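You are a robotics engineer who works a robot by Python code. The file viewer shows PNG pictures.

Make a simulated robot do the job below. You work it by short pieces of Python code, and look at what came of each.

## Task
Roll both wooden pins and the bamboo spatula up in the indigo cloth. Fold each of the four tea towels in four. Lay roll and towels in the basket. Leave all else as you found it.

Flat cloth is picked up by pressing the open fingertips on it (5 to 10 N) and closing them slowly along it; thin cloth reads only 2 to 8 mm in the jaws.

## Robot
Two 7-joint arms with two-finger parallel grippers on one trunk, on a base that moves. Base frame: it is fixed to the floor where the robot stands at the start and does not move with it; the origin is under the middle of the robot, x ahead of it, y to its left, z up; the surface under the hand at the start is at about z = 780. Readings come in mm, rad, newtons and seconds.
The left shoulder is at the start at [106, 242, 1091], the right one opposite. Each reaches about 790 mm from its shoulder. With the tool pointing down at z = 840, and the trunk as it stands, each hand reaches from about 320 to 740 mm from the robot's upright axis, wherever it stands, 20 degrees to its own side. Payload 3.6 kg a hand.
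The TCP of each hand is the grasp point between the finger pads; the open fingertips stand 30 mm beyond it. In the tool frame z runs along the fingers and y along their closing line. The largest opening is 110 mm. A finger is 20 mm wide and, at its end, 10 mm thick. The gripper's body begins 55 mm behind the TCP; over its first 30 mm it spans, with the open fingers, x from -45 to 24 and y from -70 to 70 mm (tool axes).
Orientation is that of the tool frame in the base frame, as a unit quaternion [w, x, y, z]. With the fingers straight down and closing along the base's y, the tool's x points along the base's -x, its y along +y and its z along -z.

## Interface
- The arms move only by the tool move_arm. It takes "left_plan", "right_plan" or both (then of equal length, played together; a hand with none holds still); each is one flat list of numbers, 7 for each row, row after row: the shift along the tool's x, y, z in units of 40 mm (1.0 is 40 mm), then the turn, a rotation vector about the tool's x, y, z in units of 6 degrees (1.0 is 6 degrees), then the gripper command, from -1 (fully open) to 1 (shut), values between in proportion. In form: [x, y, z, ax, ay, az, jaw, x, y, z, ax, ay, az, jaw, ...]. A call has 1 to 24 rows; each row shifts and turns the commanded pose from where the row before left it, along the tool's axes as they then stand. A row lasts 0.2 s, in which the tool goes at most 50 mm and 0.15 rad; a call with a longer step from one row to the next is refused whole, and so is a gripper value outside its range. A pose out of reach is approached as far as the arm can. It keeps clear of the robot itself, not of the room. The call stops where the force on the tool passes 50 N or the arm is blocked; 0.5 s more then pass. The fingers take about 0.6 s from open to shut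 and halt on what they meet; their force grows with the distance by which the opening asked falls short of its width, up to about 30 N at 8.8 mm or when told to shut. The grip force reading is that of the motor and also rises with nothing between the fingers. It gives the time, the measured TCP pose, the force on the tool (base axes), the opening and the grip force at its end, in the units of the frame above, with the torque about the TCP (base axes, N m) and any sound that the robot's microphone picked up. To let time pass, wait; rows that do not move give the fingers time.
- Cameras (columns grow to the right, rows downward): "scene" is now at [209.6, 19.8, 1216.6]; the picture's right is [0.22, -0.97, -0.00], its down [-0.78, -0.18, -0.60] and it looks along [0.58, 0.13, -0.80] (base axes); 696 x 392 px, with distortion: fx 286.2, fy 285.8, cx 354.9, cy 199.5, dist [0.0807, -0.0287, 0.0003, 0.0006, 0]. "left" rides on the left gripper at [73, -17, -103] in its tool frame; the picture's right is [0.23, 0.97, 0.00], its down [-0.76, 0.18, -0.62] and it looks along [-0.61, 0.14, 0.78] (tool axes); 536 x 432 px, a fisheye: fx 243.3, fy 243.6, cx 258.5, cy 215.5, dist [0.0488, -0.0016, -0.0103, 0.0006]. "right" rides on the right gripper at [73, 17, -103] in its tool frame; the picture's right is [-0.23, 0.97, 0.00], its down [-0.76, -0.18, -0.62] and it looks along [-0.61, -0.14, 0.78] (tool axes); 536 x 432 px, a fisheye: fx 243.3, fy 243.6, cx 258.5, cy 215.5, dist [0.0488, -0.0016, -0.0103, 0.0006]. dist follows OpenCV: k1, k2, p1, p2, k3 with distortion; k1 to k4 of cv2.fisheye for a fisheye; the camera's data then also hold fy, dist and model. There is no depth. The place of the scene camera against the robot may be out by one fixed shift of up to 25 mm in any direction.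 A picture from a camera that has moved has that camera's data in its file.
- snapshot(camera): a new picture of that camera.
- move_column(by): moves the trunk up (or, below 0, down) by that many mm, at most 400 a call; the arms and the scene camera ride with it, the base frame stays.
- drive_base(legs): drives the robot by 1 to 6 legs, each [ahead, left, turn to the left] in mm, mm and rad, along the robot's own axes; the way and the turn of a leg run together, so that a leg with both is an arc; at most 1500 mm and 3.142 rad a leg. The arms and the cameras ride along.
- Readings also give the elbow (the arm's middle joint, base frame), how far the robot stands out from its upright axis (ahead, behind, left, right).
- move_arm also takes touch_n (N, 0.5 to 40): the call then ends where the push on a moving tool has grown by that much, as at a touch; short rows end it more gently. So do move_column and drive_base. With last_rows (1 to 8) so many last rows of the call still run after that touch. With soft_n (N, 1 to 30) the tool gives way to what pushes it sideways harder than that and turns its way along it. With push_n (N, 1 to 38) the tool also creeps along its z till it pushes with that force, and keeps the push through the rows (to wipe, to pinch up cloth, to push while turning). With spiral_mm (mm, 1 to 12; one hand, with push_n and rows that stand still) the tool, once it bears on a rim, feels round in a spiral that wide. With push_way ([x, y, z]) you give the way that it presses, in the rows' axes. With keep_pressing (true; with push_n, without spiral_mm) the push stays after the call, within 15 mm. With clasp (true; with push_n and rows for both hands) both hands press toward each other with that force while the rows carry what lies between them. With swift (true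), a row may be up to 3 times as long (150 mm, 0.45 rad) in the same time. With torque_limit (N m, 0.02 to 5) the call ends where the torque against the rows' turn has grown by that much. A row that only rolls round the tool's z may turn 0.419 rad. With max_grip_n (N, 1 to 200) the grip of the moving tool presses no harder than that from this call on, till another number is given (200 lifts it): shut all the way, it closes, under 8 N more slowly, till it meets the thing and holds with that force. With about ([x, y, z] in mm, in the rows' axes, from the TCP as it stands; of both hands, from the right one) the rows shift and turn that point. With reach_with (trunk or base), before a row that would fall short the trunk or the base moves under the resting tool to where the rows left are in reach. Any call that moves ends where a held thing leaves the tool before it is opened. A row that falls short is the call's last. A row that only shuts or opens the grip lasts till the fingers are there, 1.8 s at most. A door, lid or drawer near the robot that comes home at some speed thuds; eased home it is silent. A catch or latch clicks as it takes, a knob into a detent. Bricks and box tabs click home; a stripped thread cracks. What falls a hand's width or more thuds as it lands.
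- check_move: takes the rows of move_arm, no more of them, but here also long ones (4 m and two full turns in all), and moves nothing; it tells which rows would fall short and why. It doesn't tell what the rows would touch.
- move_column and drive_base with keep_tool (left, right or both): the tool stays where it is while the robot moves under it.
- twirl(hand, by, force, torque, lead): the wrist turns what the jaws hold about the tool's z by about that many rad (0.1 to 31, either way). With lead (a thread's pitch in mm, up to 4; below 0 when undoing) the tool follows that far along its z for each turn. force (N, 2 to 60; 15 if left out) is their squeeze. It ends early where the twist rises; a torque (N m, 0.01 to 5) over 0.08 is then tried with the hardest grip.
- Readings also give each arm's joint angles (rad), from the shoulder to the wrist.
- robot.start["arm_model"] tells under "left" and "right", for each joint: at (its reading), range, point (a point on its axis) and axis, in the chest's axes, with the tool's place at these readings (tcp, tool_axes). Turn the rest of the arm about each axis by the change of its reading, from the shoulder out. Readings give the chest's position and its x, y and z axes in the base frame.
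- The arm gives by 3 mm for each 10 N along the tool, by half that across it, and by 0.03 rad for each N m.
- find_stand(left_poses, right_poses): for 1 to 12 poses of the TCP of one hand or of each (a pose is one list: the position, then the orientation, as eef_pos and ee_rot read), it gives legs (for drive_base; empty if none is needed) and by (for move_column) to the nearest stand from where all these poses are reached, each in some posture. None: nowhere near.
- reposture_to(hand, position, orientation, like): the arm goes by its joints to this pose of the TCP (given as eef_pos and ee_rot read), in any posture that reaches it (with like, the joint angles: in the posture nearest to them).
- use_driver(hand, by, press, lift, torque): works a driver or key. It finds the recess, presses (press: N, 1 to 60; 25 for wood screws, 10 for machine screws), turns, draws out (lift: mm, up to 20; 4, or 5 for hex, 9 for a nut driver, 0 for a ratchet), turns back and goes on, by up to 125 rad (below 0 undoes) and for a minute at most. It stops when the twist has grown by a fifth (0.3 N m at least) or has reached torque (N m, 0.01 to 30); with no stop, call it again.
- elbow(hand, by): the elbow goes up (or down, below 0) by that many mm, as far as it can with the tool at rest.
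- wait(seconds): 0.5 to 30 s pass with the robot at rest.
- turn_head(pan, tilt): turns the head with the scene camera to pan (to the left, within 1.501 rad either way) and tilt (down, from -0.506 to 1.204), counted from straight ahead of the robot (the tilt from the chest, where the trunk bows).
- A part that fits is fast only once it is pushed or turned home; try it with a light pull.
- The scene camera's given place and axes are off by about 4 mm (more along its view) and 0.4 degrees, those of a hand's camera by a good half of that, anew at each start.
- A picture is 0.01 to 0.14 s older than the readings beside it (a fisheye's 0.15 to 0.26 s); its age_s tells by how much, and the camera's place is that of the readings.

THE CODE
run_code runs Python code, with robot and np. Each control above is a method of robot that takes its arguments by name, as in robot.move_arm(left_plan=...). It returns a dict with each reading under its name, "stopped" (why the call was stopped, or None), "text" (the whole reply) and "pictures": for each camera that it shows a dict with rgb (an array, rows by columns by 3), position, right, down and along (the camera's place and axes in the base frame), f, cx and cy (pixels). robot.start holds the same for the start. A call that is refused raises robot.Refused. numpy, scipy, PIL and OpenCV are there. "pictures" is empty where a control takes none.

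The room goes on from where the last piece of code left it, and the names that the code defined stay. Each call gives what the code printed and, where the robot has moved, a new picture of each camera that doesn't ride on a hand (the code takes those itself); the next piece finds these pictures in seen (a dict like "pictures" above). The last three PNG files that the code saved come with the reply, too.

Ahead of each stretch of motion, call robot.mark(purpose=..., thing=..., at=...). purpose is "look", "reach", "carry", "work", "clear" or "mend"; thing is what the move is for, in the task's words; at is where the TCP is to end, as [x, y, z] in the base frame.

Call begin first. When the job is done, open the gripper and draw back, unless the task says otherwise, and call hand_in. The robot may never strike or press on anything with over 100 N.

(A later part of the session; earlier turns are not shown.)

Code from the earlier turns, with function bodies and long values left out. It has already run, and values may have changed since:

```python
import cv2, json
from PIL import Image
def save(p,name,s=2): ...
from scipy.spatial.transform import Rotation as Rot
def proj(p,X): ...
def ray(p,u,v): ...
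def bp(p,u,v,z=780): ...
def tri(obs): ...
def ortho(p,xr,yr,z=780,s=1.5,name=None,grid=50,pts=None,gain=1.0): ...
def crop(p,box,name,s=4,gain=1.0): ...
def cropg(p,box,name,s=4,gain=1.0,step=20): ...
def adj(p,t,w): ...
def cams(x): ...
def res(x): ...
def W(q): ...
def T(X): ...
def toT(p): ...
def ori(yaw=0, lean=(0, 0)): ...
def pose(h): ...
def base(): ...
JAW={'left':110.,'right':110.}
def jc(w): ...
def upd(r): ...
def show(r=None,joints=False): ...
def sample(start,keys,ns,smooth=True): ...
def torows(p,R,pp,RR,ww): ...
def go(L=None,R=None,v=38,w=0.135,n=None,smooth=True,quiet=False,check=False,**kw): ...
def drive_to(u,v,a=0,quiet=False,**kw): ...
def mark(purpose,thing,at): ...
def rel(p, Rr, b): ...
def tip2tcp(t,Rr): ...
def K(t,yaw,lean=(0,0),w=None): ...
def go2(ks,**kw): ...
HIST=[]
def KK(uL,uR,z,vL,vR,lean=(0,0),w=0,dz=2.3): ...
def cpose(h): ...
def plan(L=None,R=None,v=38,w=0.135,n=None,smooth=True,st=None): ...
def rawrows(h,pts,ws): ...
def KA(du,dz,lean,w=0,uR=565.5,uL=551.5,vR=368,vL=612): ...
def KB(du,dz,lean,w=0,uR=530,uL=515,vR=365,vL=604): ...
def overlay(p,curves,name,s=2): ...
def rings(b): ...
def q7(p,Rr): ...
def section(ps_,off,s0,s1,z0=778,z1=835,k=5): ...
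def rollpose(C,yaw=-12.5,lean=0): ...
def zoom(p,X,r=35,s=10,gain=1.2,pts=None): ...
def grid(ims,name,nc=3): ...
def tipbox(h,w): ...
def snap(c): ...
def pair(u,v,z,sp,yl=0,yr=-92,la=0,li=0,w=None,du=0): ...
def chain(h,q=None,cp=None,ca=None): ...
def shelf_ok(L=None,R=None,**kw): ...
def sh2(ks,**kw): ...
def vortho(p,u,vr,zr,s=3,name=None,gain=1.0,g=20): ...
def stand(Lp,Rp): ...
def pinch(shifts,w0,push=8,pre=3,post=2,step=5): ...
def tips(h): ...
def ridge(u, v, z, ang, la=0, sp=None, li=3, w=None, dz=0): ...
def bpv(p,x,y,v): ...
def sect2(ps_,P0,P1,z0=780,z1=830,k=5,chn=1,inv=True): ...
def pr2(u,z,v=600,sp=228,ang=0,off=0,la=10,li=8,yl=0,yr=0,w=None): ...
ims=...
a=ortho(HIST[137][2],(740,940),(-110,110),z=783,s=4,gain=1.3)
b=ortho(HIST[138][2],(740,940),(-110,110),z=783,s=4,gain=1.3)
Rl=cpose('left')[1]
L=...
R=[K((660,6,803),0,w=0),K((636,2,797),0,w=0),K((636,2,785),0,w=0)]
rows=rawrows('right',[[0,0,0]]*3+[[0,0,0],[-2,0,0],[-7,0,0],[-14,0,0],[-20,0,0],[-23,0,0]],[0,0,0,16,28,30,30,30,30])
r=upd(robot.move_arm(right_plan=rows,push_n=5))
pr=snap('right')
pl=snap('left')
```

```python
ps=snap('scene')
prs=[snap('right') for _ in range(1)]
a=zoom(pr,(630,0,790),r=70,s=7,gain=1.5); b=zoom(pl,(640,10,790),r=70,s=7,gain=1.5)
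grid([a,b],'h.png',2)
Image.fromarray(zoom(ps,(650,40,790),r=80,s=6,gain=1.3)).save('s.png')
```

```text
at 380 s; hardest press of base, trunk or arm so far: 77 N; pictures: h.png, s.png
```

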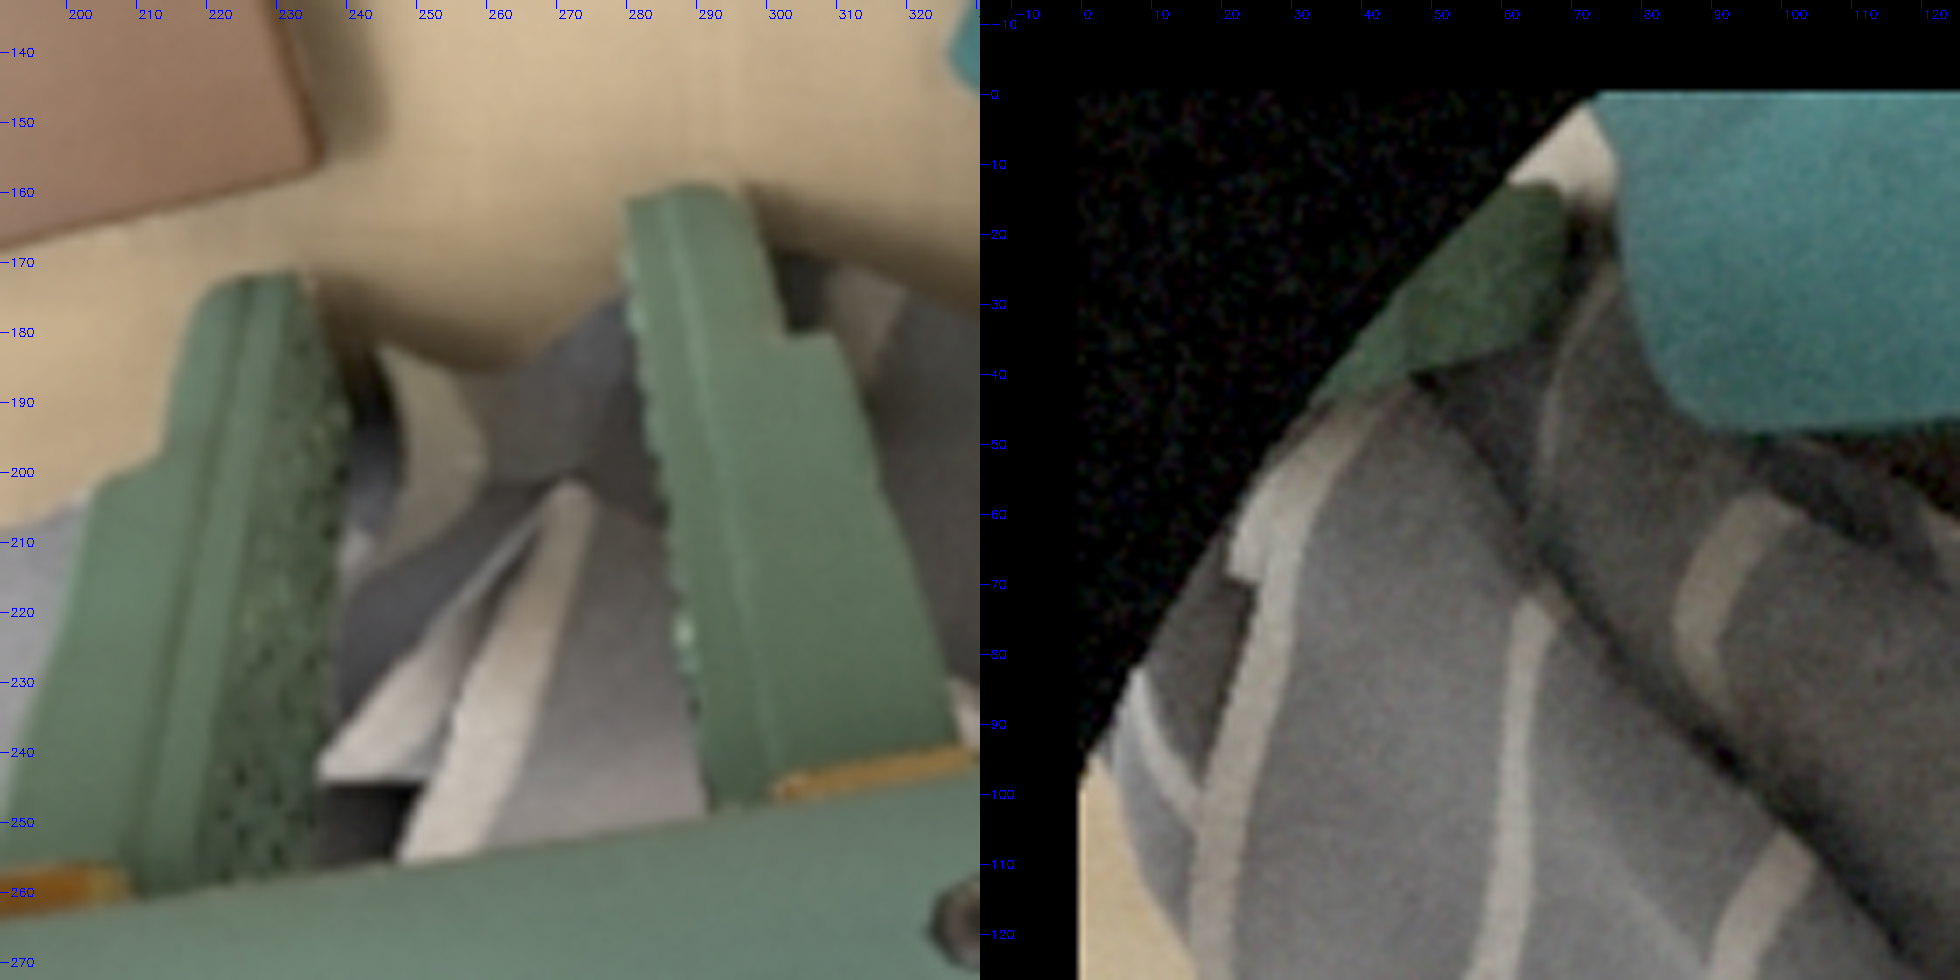

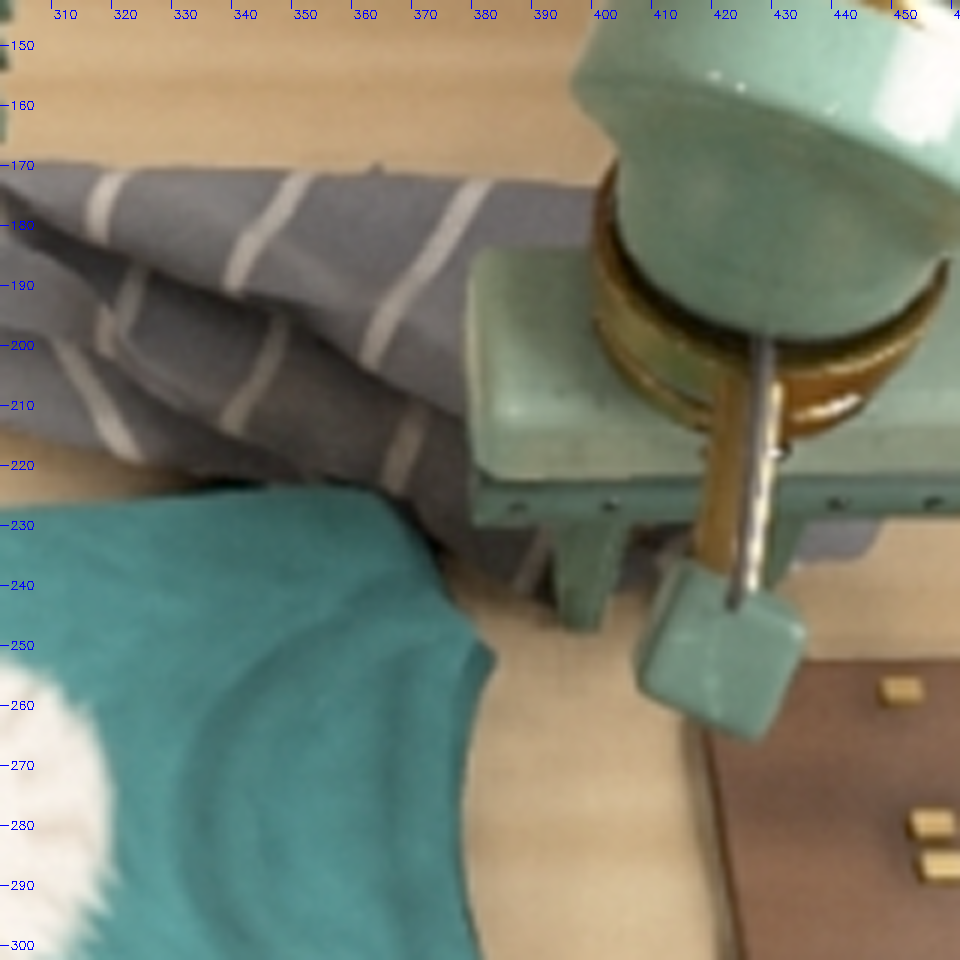

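```python
p0,R0c=cpose('right')
P0=p0+R0c.apply([0,15+9,30]); print(P0)
seq=[(0,0,-5,30),(0,0,-9,30),(0,1,-9,22),(0,3,-9,16),(-4,4,-9,16),(-14,4,-9,16),(-27,4,-9,16),(-38,4,-9,16),(-44,4,-9,16)]
Ps=[];Rs=[];ws=[]
for du,dv,b,w in seq:
    Rr=ori(0,(0,b)); Ps.append(P0+[du,dv,0]-Rr.apply([0,w/2+9,30])); Rs.append(Rr); ws.append(w)
rows=torows(p0,R0c,np.array(Ps),Rot.concatenate(Rs),ws).ravel().tolist()
print(np.round(Ps,1))
r=upd(robot.move_arm(right_plan=rows,push_n=5)); JAW['right']=16.; show(r)
pr=snap('right'); pl=snap('left')
grid([cv2.resize(pl['rgb'],None,fx=1.6,fy=1.6,interpolation=cv2.INTER_CUBIC),cv2.resize(pr['rgb'],None,fx=1.6,fy=1.6,interpolation=cv2.INTER_CUBIC)],'h.png',2)
o=ortho(pr,(530,690),(-90,110),z=783,s=6,name='o.png',gain=1.3,grid=25)
```

```text
[614.   26.9 780.1]
[[614.    5.6 812. ]
 [614.    7.9 813.5]
 [614.   12.9 812.8]
 [614.   17.8 812.4]
 [610.   18.8 812.4]
 [600.   18.8 812.4]
 [587.   18.8 812.4]
 [576.   18.8 812.4]
 [570.   18.8 812.4]]
  | right joints allow a turn about the tool's z of: [5.411, -1.222]
  | hardest press of base, trunk or arm so far: 77 N
  | stops so far: 2, the hardest at 63 N
left p [687.9 206.5 863.9] z [0.09, -0.1, -0.99] yaw -0 F [-0.5  0.  -0.2] w 2.2 g 4.9 
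right p [569.4  18.3 814.3] z [-0.01, -0.16, -0.99] yaw 0 F [4.4 1.9 2.5] w 15.6 g 0.4 
t 381.8 base 170 100 -0.010
at 382 s; hardest press of base, trunk or arm so far: 77 N; pictures: scene, h.png, o.png
```

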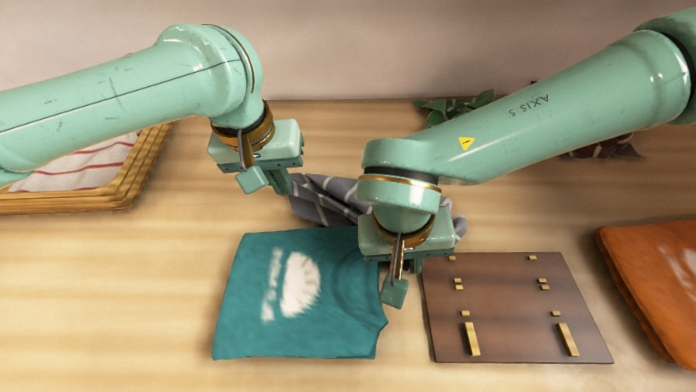

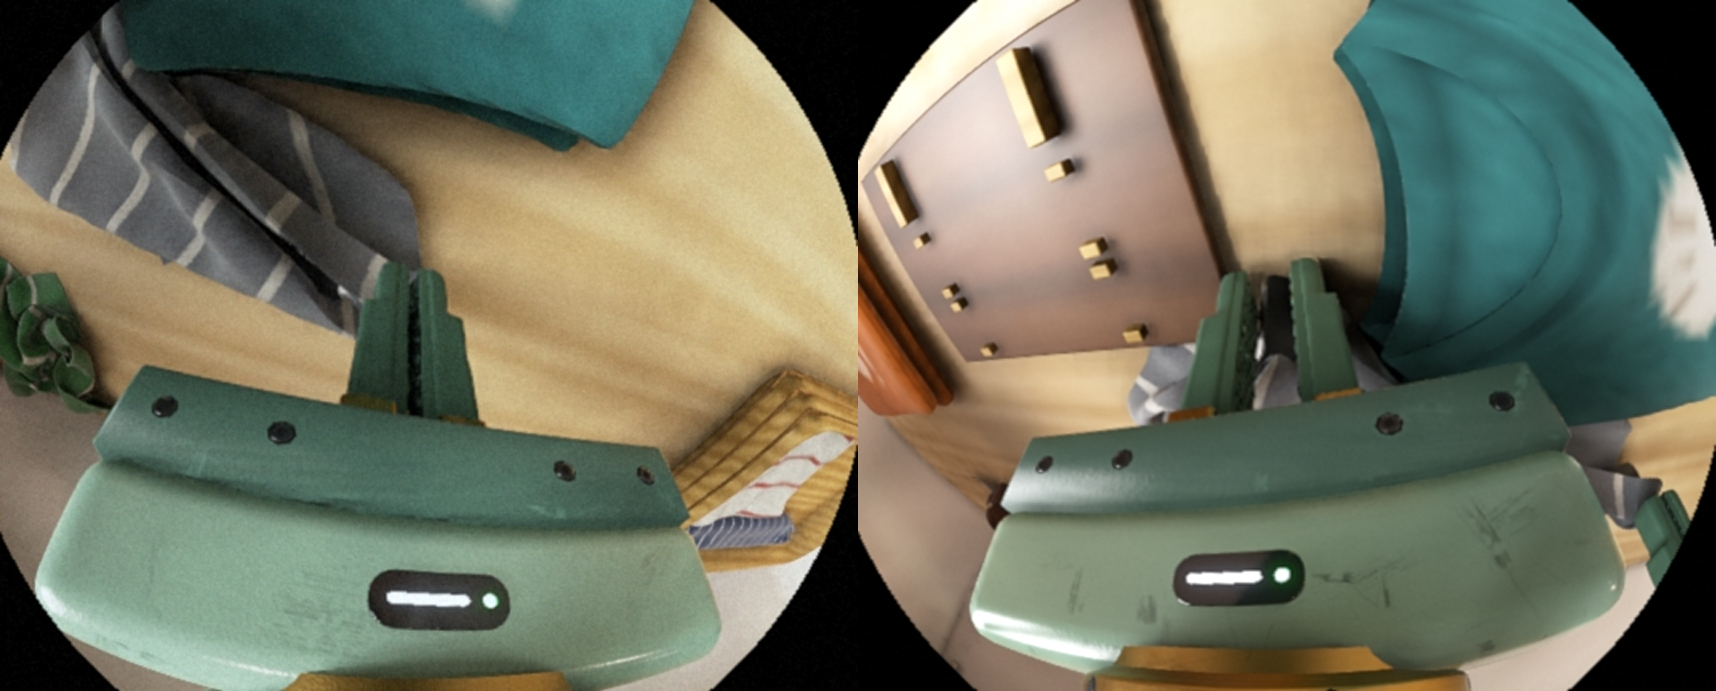

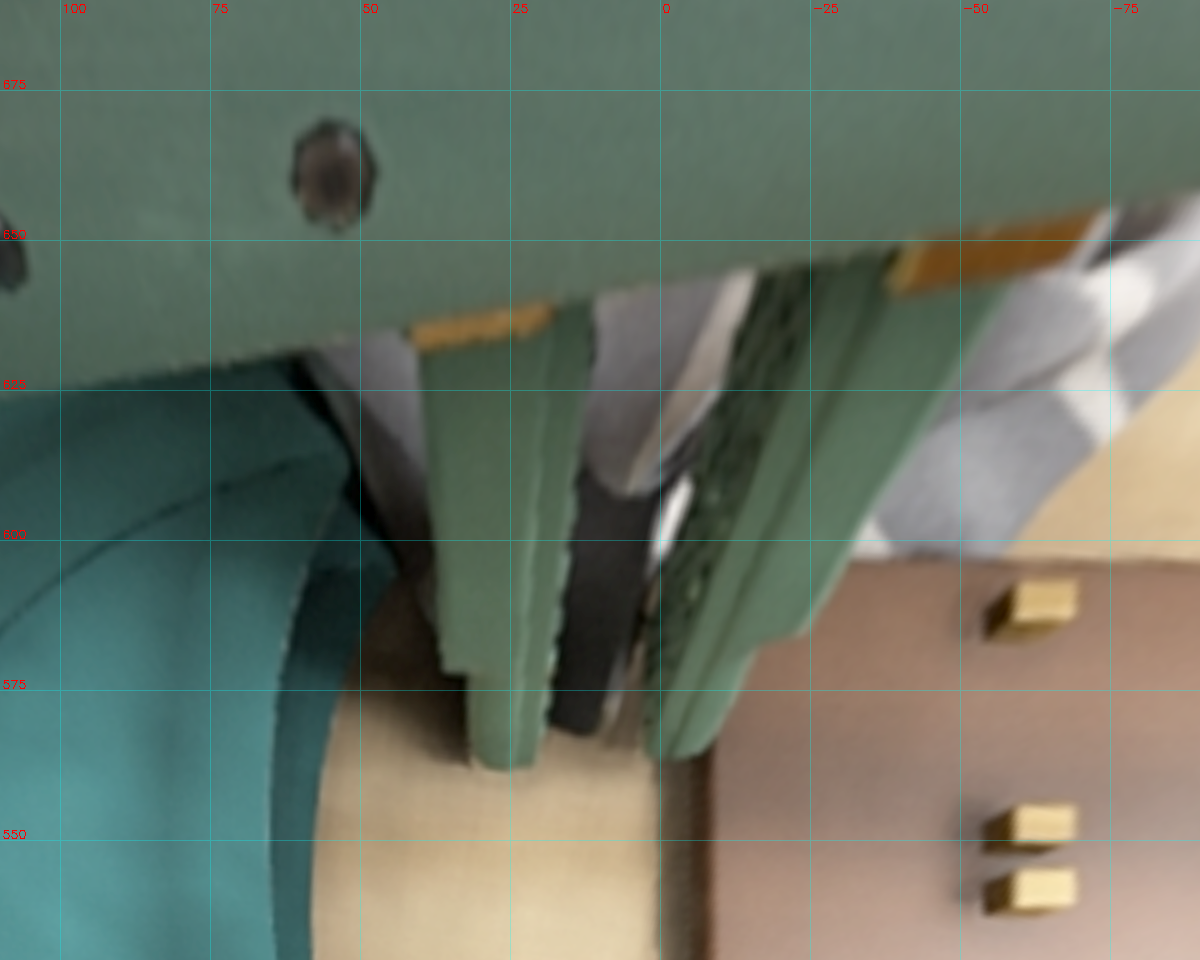

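```python
p0,R0c=cpose('right')
P0=p0+R0c.apply([0,8+9,30]); print(P0)
seq=[(-6,16),(-3,16),(-3,12),(-3,0),(-3,0),(-3,0),(-3,0)]
ww=[16,16,12,6,2,2,2]
Ps=[];Rs=[];ws=[]
for (b,w),w2 in zip(seq,ww):
    Rr=ori(0,(0,b)); Ps.append(P0+[0,-3*(16-w2)/14,0]-Rr.apply([0,w2/2+9,30])); Rs.append(Rr); ws.append(w)
rows=torows(p0,R0c,np.array(Ps),Rot.concatenate(Rs),ws).ravel().tolist()
r=upd(robot.move_arm(right_plan=rows,push_n=6)); JAW['right']=0.; show(r)
pr=snap('right')
o=ortho(pr,(530,690),(-90,110),z=783,s=5,name='o.png',gain=1.3,grid=25)
```

```text
[569.1  30.3 782. ]
  | right joints allow a turn about the tool's z of: [5.411, -1.222]
  | hardest press of base, trunk or arm so far: 77 N
  | stops so far: 2, the hardest at 63 N
left p [687.7 206.5 863.9] z [0.09, -0.1, -0.99] yaw -0 F [-0.2 -0.2 -0.3] w 2.2 g 5.0 
right p [569.1  18.1 812. ] z [-0.0, -0.05, -1.0] yaw 0 F [3.2 0.6 5.8] w 1.8 g 30.1 
t 383.4 base 170 100 -0.010
at 383 s; hardest press of base, trunk or arm so far: 77 N; pictures: scene, o.png
```

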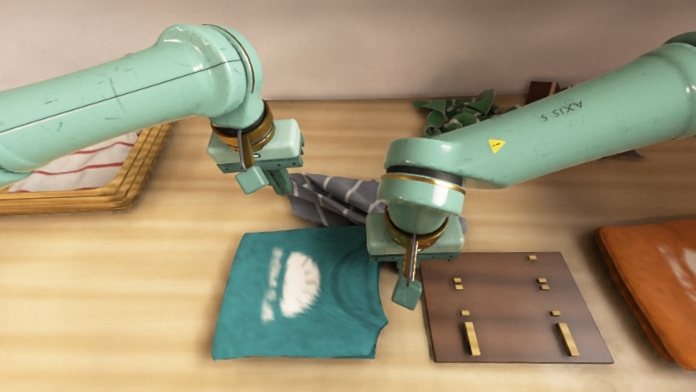

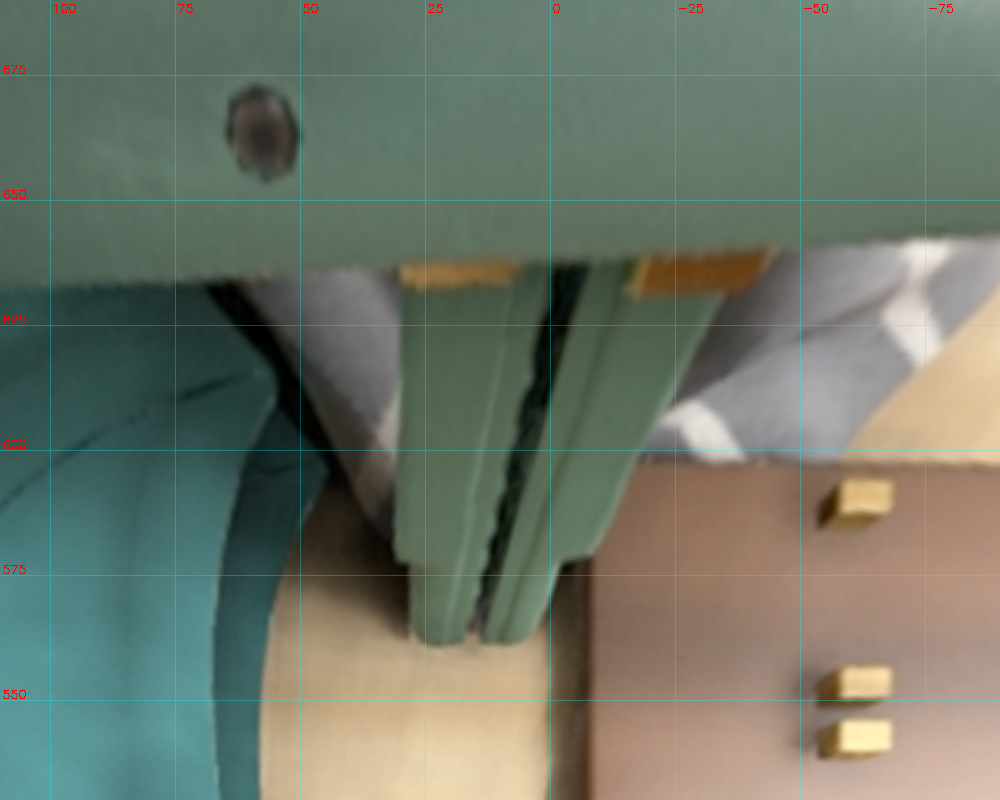

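```python
mark('carry','grey tea towel',(630,105,1200))
ks=[(K((688,206,850),0,(8,-7),w=0),K((585,14,825),0,(5,0),w=0)),
    (K((680,214,905),0,(18,-8),w=0),K((640,0,895),-5,(18,6),w=0)),
    pr2(672,975,105,226,la=27,yr=-10,w=0),pr2(660,1060,105,228,la=30,yr=-10,w=0),pr2(650,1165,105,228,la=32,yr=-10,w=0),pr2(600,1215,105,228,la=32,yr=-10,w=0)]
print(sh2(ks)); go2(ks,check=True)
```

```text
76
16 rows: every row is in reach
at 383 s; hardest press of base, trunk or arm so far: 77 N; pictures: scene
```

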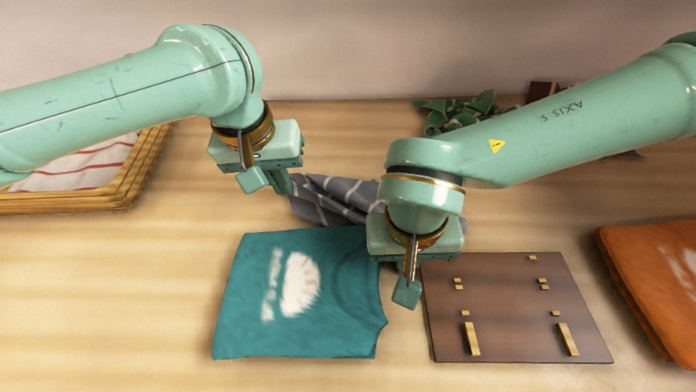

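```python
ks=ks[:-1]+[pr2(560,1245,105,228,la=32,yr=-10,w=0)]
print(sh2(ks)); r=go2(ks,v=36)
ps=snap('scene'); pr=snap('right'); pl=snap('left')
save(ps,'s.png',2)
grid([cv2.resize(pl['rgb'],None,fx=1.6,fy=1.6,interpolation=cv2.INTER_CUBIC),cv2.resize(pr['rgb'],None,fx=1.6,fy=1.6,interpolation=cv2.INTER_CUBIC)],'h.png',2)
```

```text
76
  | left joints allow a turn about the tool's z of: [5.236, -1.047]
  | right joints allow a turn about the tool's z of: [5.585, -0.698]
  | hardest press of base, trunk or arm so far: 77 N
  | stops so far: 2, the hardest at 63 N
left p [ 543.1  224.3 1269.1] z [0.53, -0.14, -0.84] yaw -2 F [-0.6  0.2 -0.6] w 2.2 g 4.9 
right p [ 543.3  -10.3 1270.8] z [0.53, 0.13, -0.84] yaw -6 F [2.6 1.2 0.8] w 1.8 g 30.5 
t 387.5 base 169 100 -0.010
at 388 s; hardest press of base, trunk or arm so far: 77 N; pictures: scene, s.png, h.png
```

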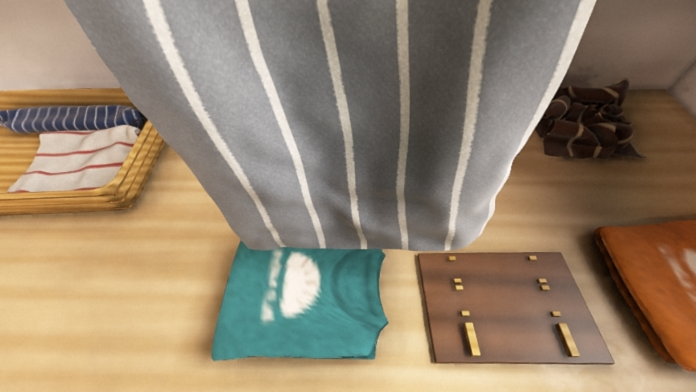

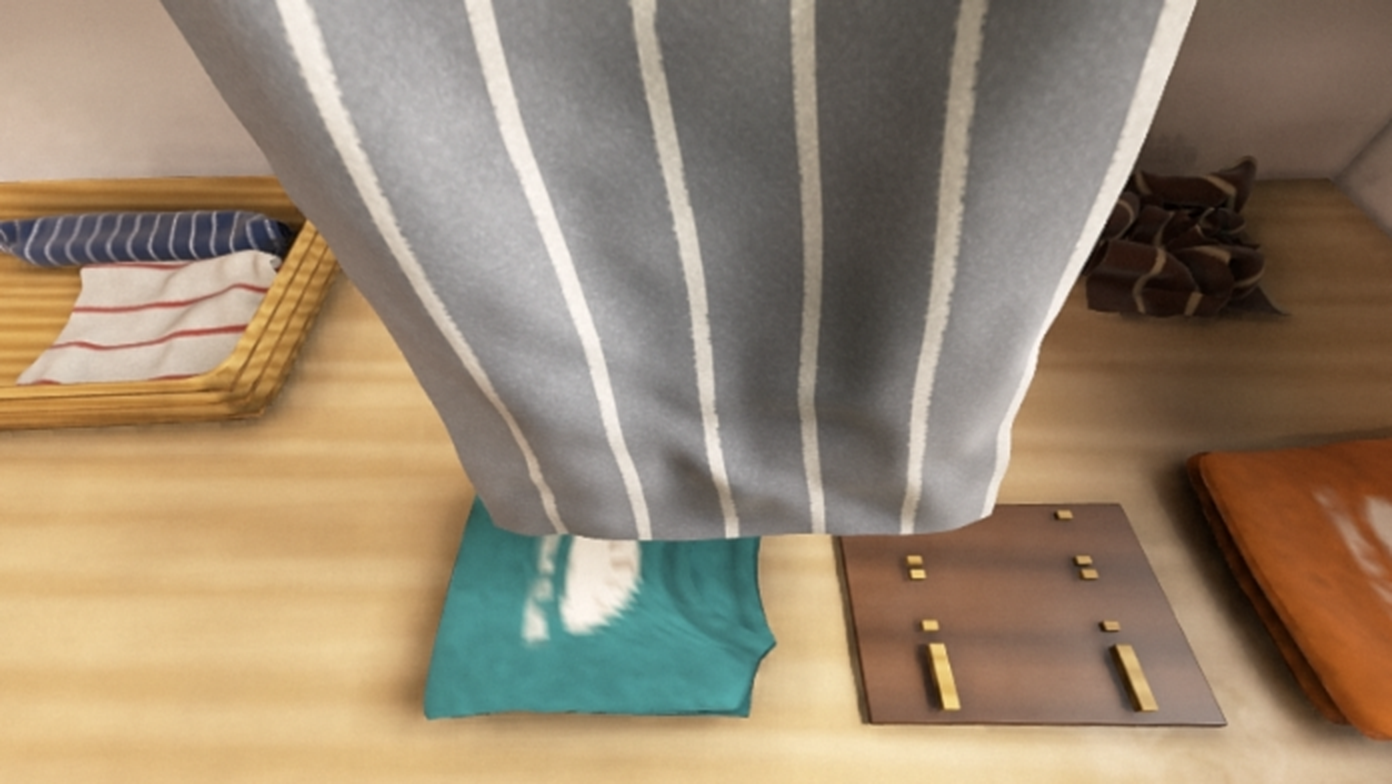

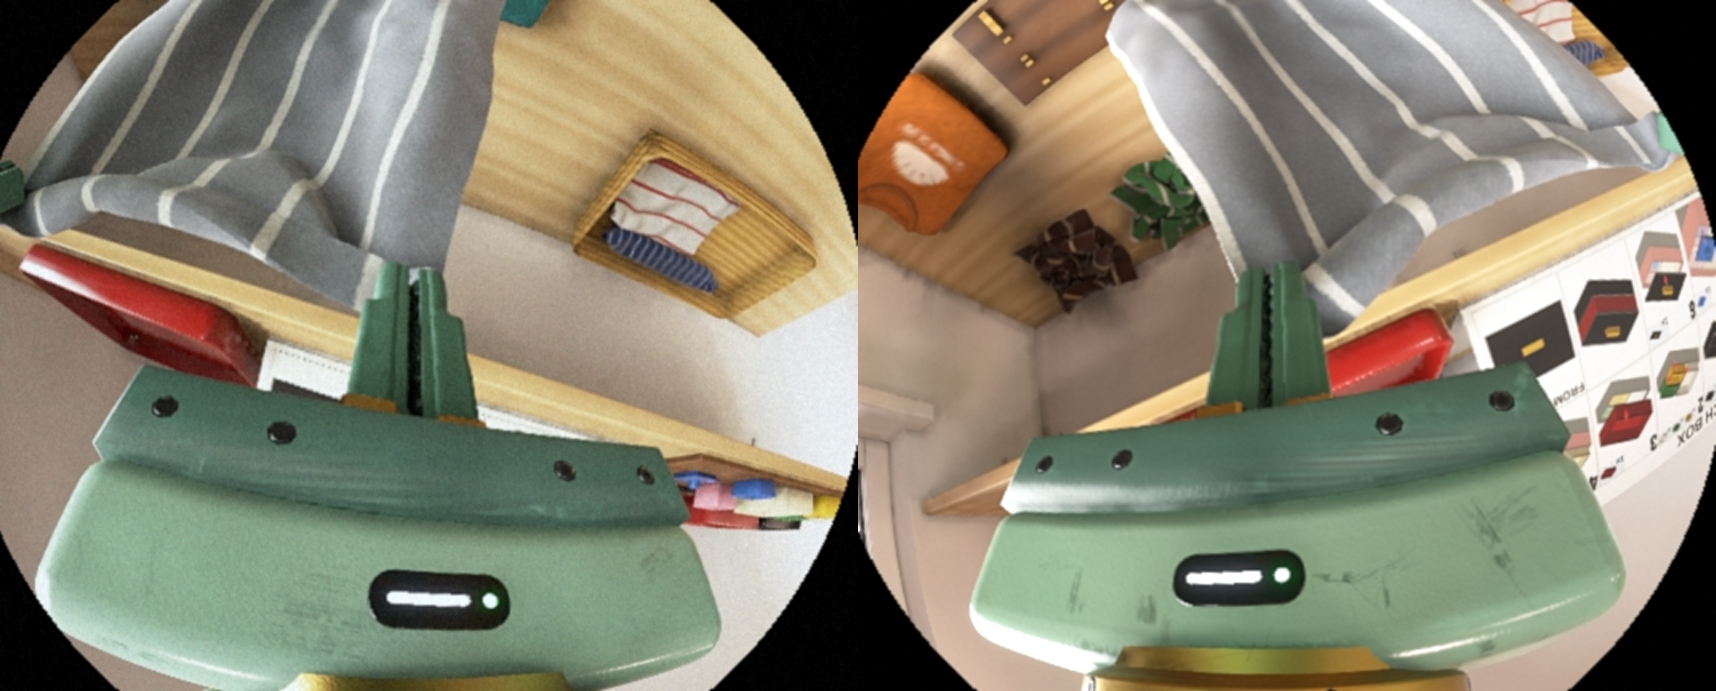

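```python
mark('carry','grey tea towel',(480,600,1270))
r=drive_to(105,600,0)
ps=snap('scene'); pr=snap('right'); pl=snap('left')
save(ps,'s.png',2)
grid([cv2.resize(pl['rgb'],None,fx=1.6,fy=1.6,interpolation=cv2.INTER_CUBIC),cv2.resize(pr['rgb'],None,fx=1.6,fy=1.6,interpolation=cv2.INTER_CUBIC)],'h.png',2)
print(tips('left'),tips('right'))
```

```text
| hardest press of base, trunk or arm so far: 77 N
  | stops so far: 2, the hardest at 63 N
left p [ 476.9  728.8 1269.4] z [0.53, -0.13, -0.84] yaw -2 F [-0.2  0.2 -0.5] w 2.2 g 5.1 
right p [ 478.9  493.7 1271.1] z [0.53, 0.13, -0.84] yaw -6 F [2.8 0.7 0.5] w 1.8 g 29.6 
t 391.4 base 105 601 0.001
[ 492.8  724.8 1244.3] [ 494.8  497.7 1246. ]
at 392 s; hardest press of base, trunk or arm so far: 77 N; pictures: scene, s.png, h.png
```

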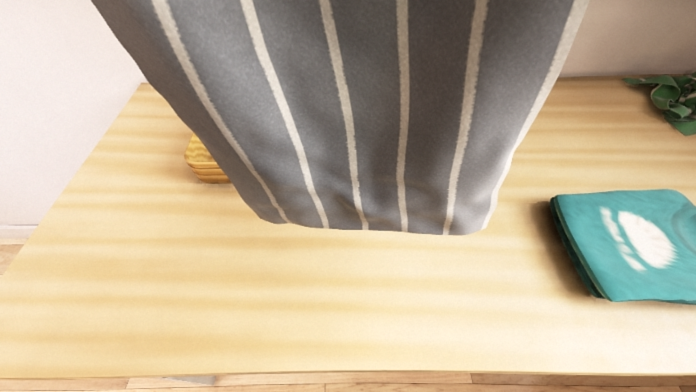

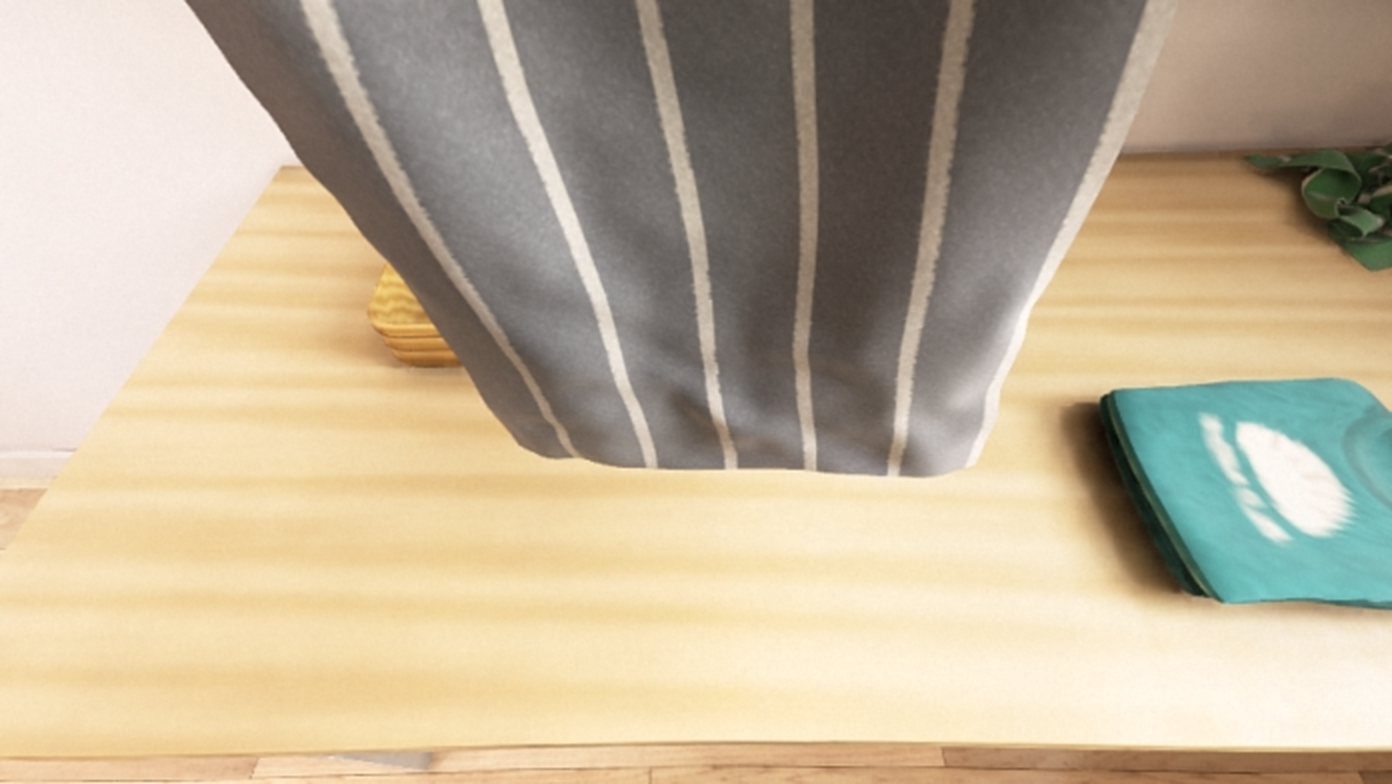

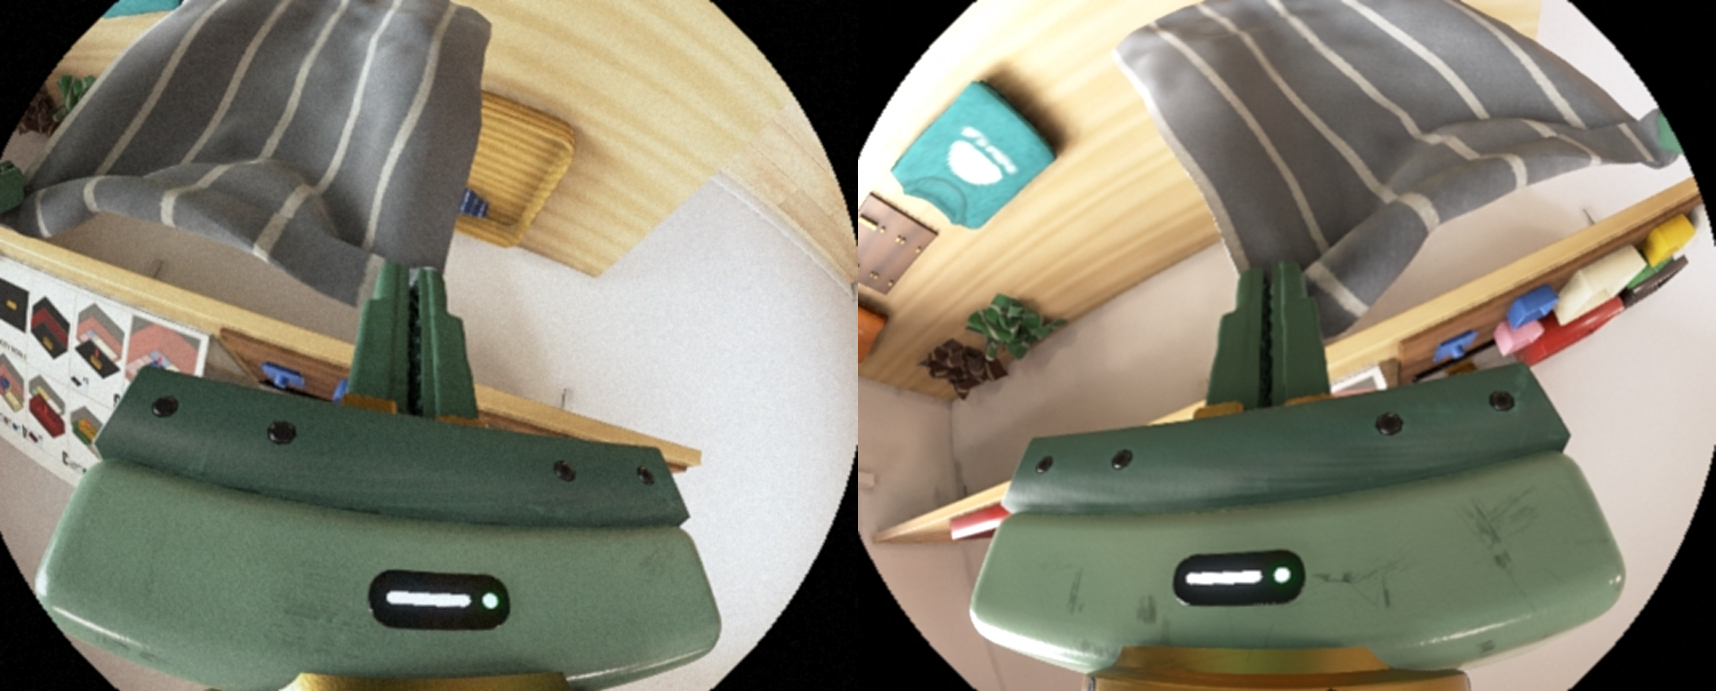

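```python
ps=snap('scene'); pr=snap('right'); pl=snap('left')
a=vortho(ps,510,(420,820),(820,1100),s=2.2); b=vortho(pr,510,(420,820),(820,1100),s=2.2); c=vortho(pl,510,(420,820),(820,1100),s=2.2)
grid([a,b,c],'v.png',2)
```

```text
at 393 s; hardest press of base, trunk or arm so far: 77 N; pictures: v.png
```

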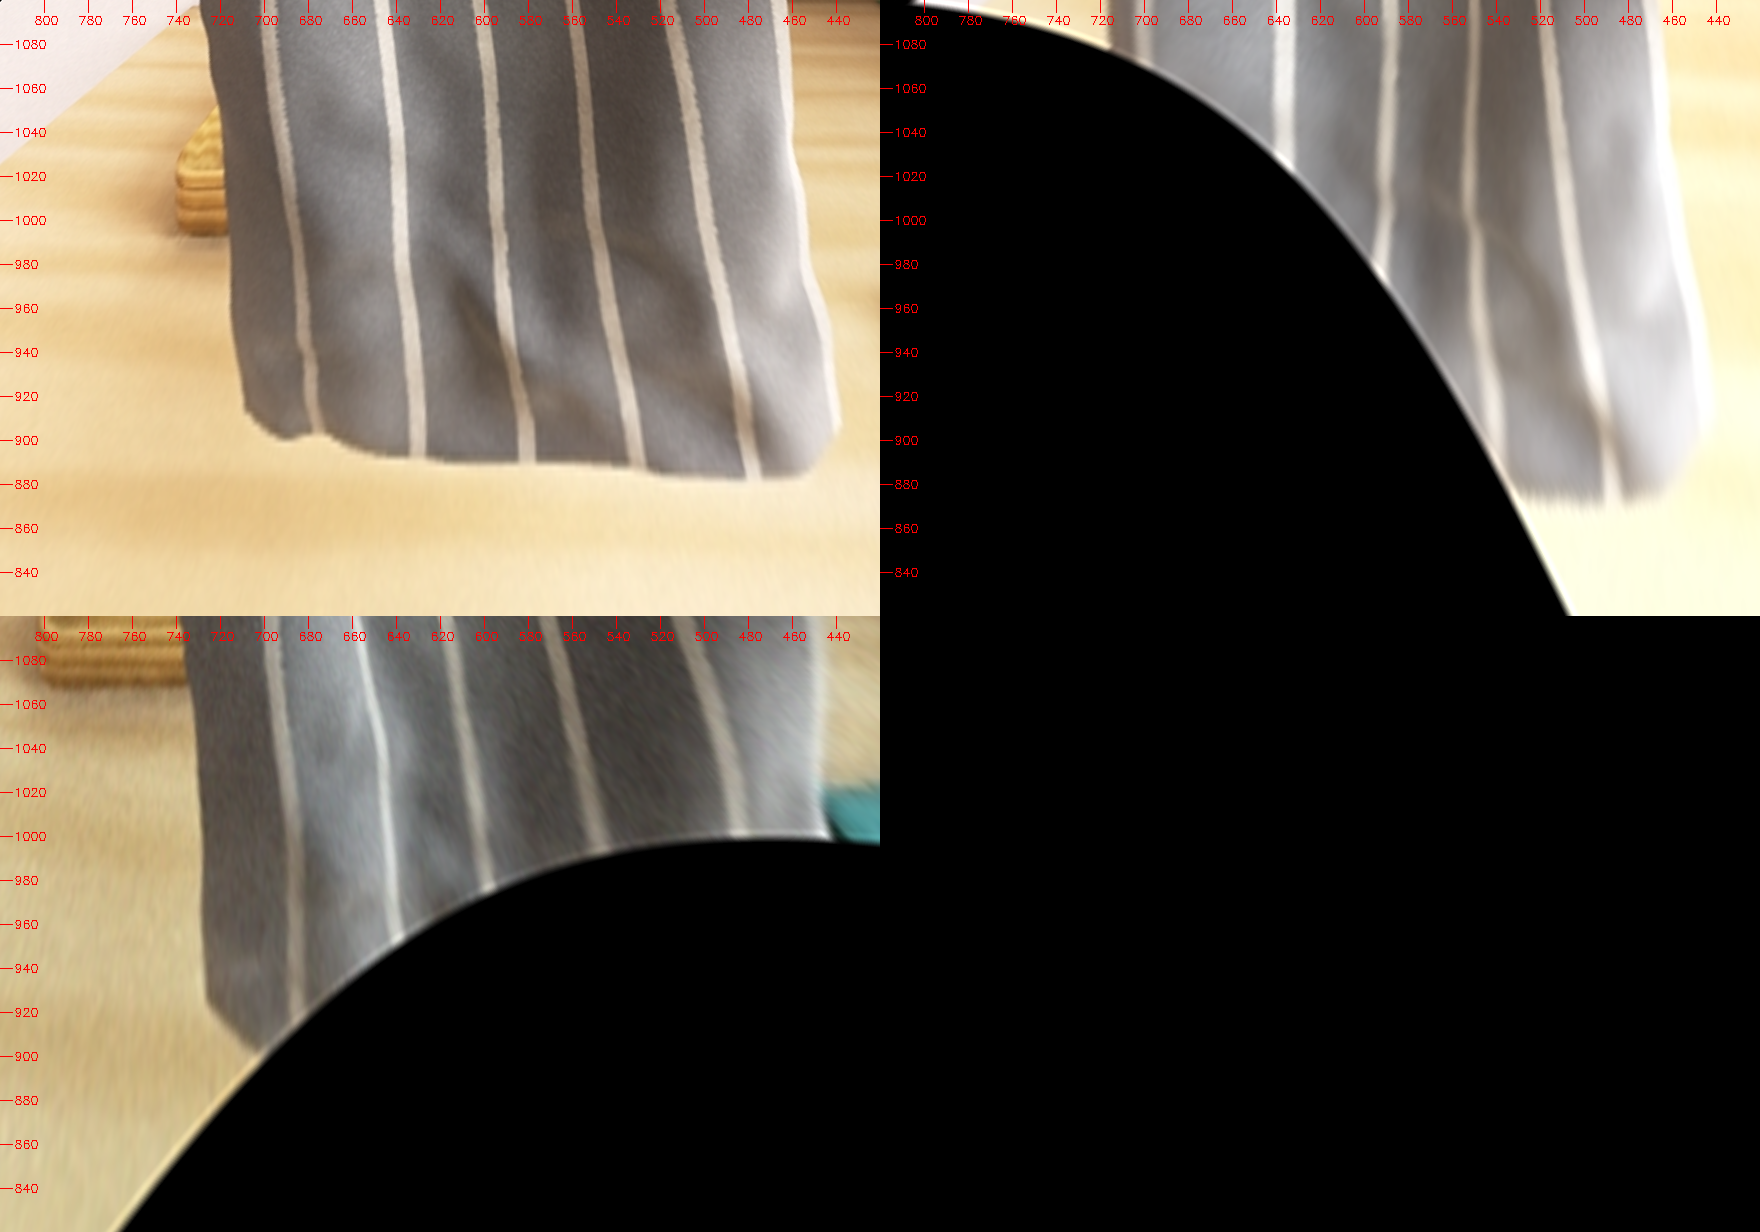

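```python
for i in range(84,106): c,t,p=HIST[i]; print(i,c,round(t,1),np.round(p['position']))
```

```text
84 scene 231.8 [ 403.  313. 1212.]
85 right 238.2 [833. 313. 915.]
86 left 238.2 [730. 420. 984.]
87 scene 238.2 [ 402.  314. 1212.]
88 right 250.2 [839. 311. 915.]
89 left 251.7 [736. 380. 954.]
90 scene 251.7 [ 403.  314. 1212.]
91 left 255.7 [740. 367. 920.]
92 scene 255.7 [ 402.  314. 1212.]
93 right 255.7 [833. 247. 950.]
94 left 265.8 [731. 384. 919.]
95 left 269.4 [ 650.  450. 1067.]
96 right 269.4 [ 738.  232. 1071.]
97 scene 269.4 [ 403.  314. 1212.]
98 scene 270.9 [ 434.  309. 1299.]
99 left 275.1 [ 489.  454. 1221.]
100 right 275.1 [ 571.  233. 1273.]
101 scene 275.1 [ 403.  309. 1212.]
102 left 278.6 [ 431.  451. 1318.]
103 right 278.6 [ 509.  238. 1374.]
104 scene 278.6 [ 403.  309. 1212.]
105 left 288.5 [ 538.  730. 1076.]
at 393 s; hardest press of base, trunk or arm so far: 77 N; pictures: none, as the robot has not moved
```

```python
ims=[cv2.resize(HIST[i][2]['rgb'],None,fx=1.3,fy=1.3,interpolation=cv2.INTER_CUBIC) for i in (101,104,106,109,112,114)]
grid(ims,'s.png',2)
ims=[cv2.resize(HIST[i][2]['rgb'],None,fx=1.15,fy=1.15,interpolation=cv2.INTER_CUBIC) for i in (102,103,105,107,108,110)]
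grid(ims,'h.png',3)
```

```text
at 393 s; hardest press of base, trunk or arm so far: 77 N; pictures: s.png, h.png
```

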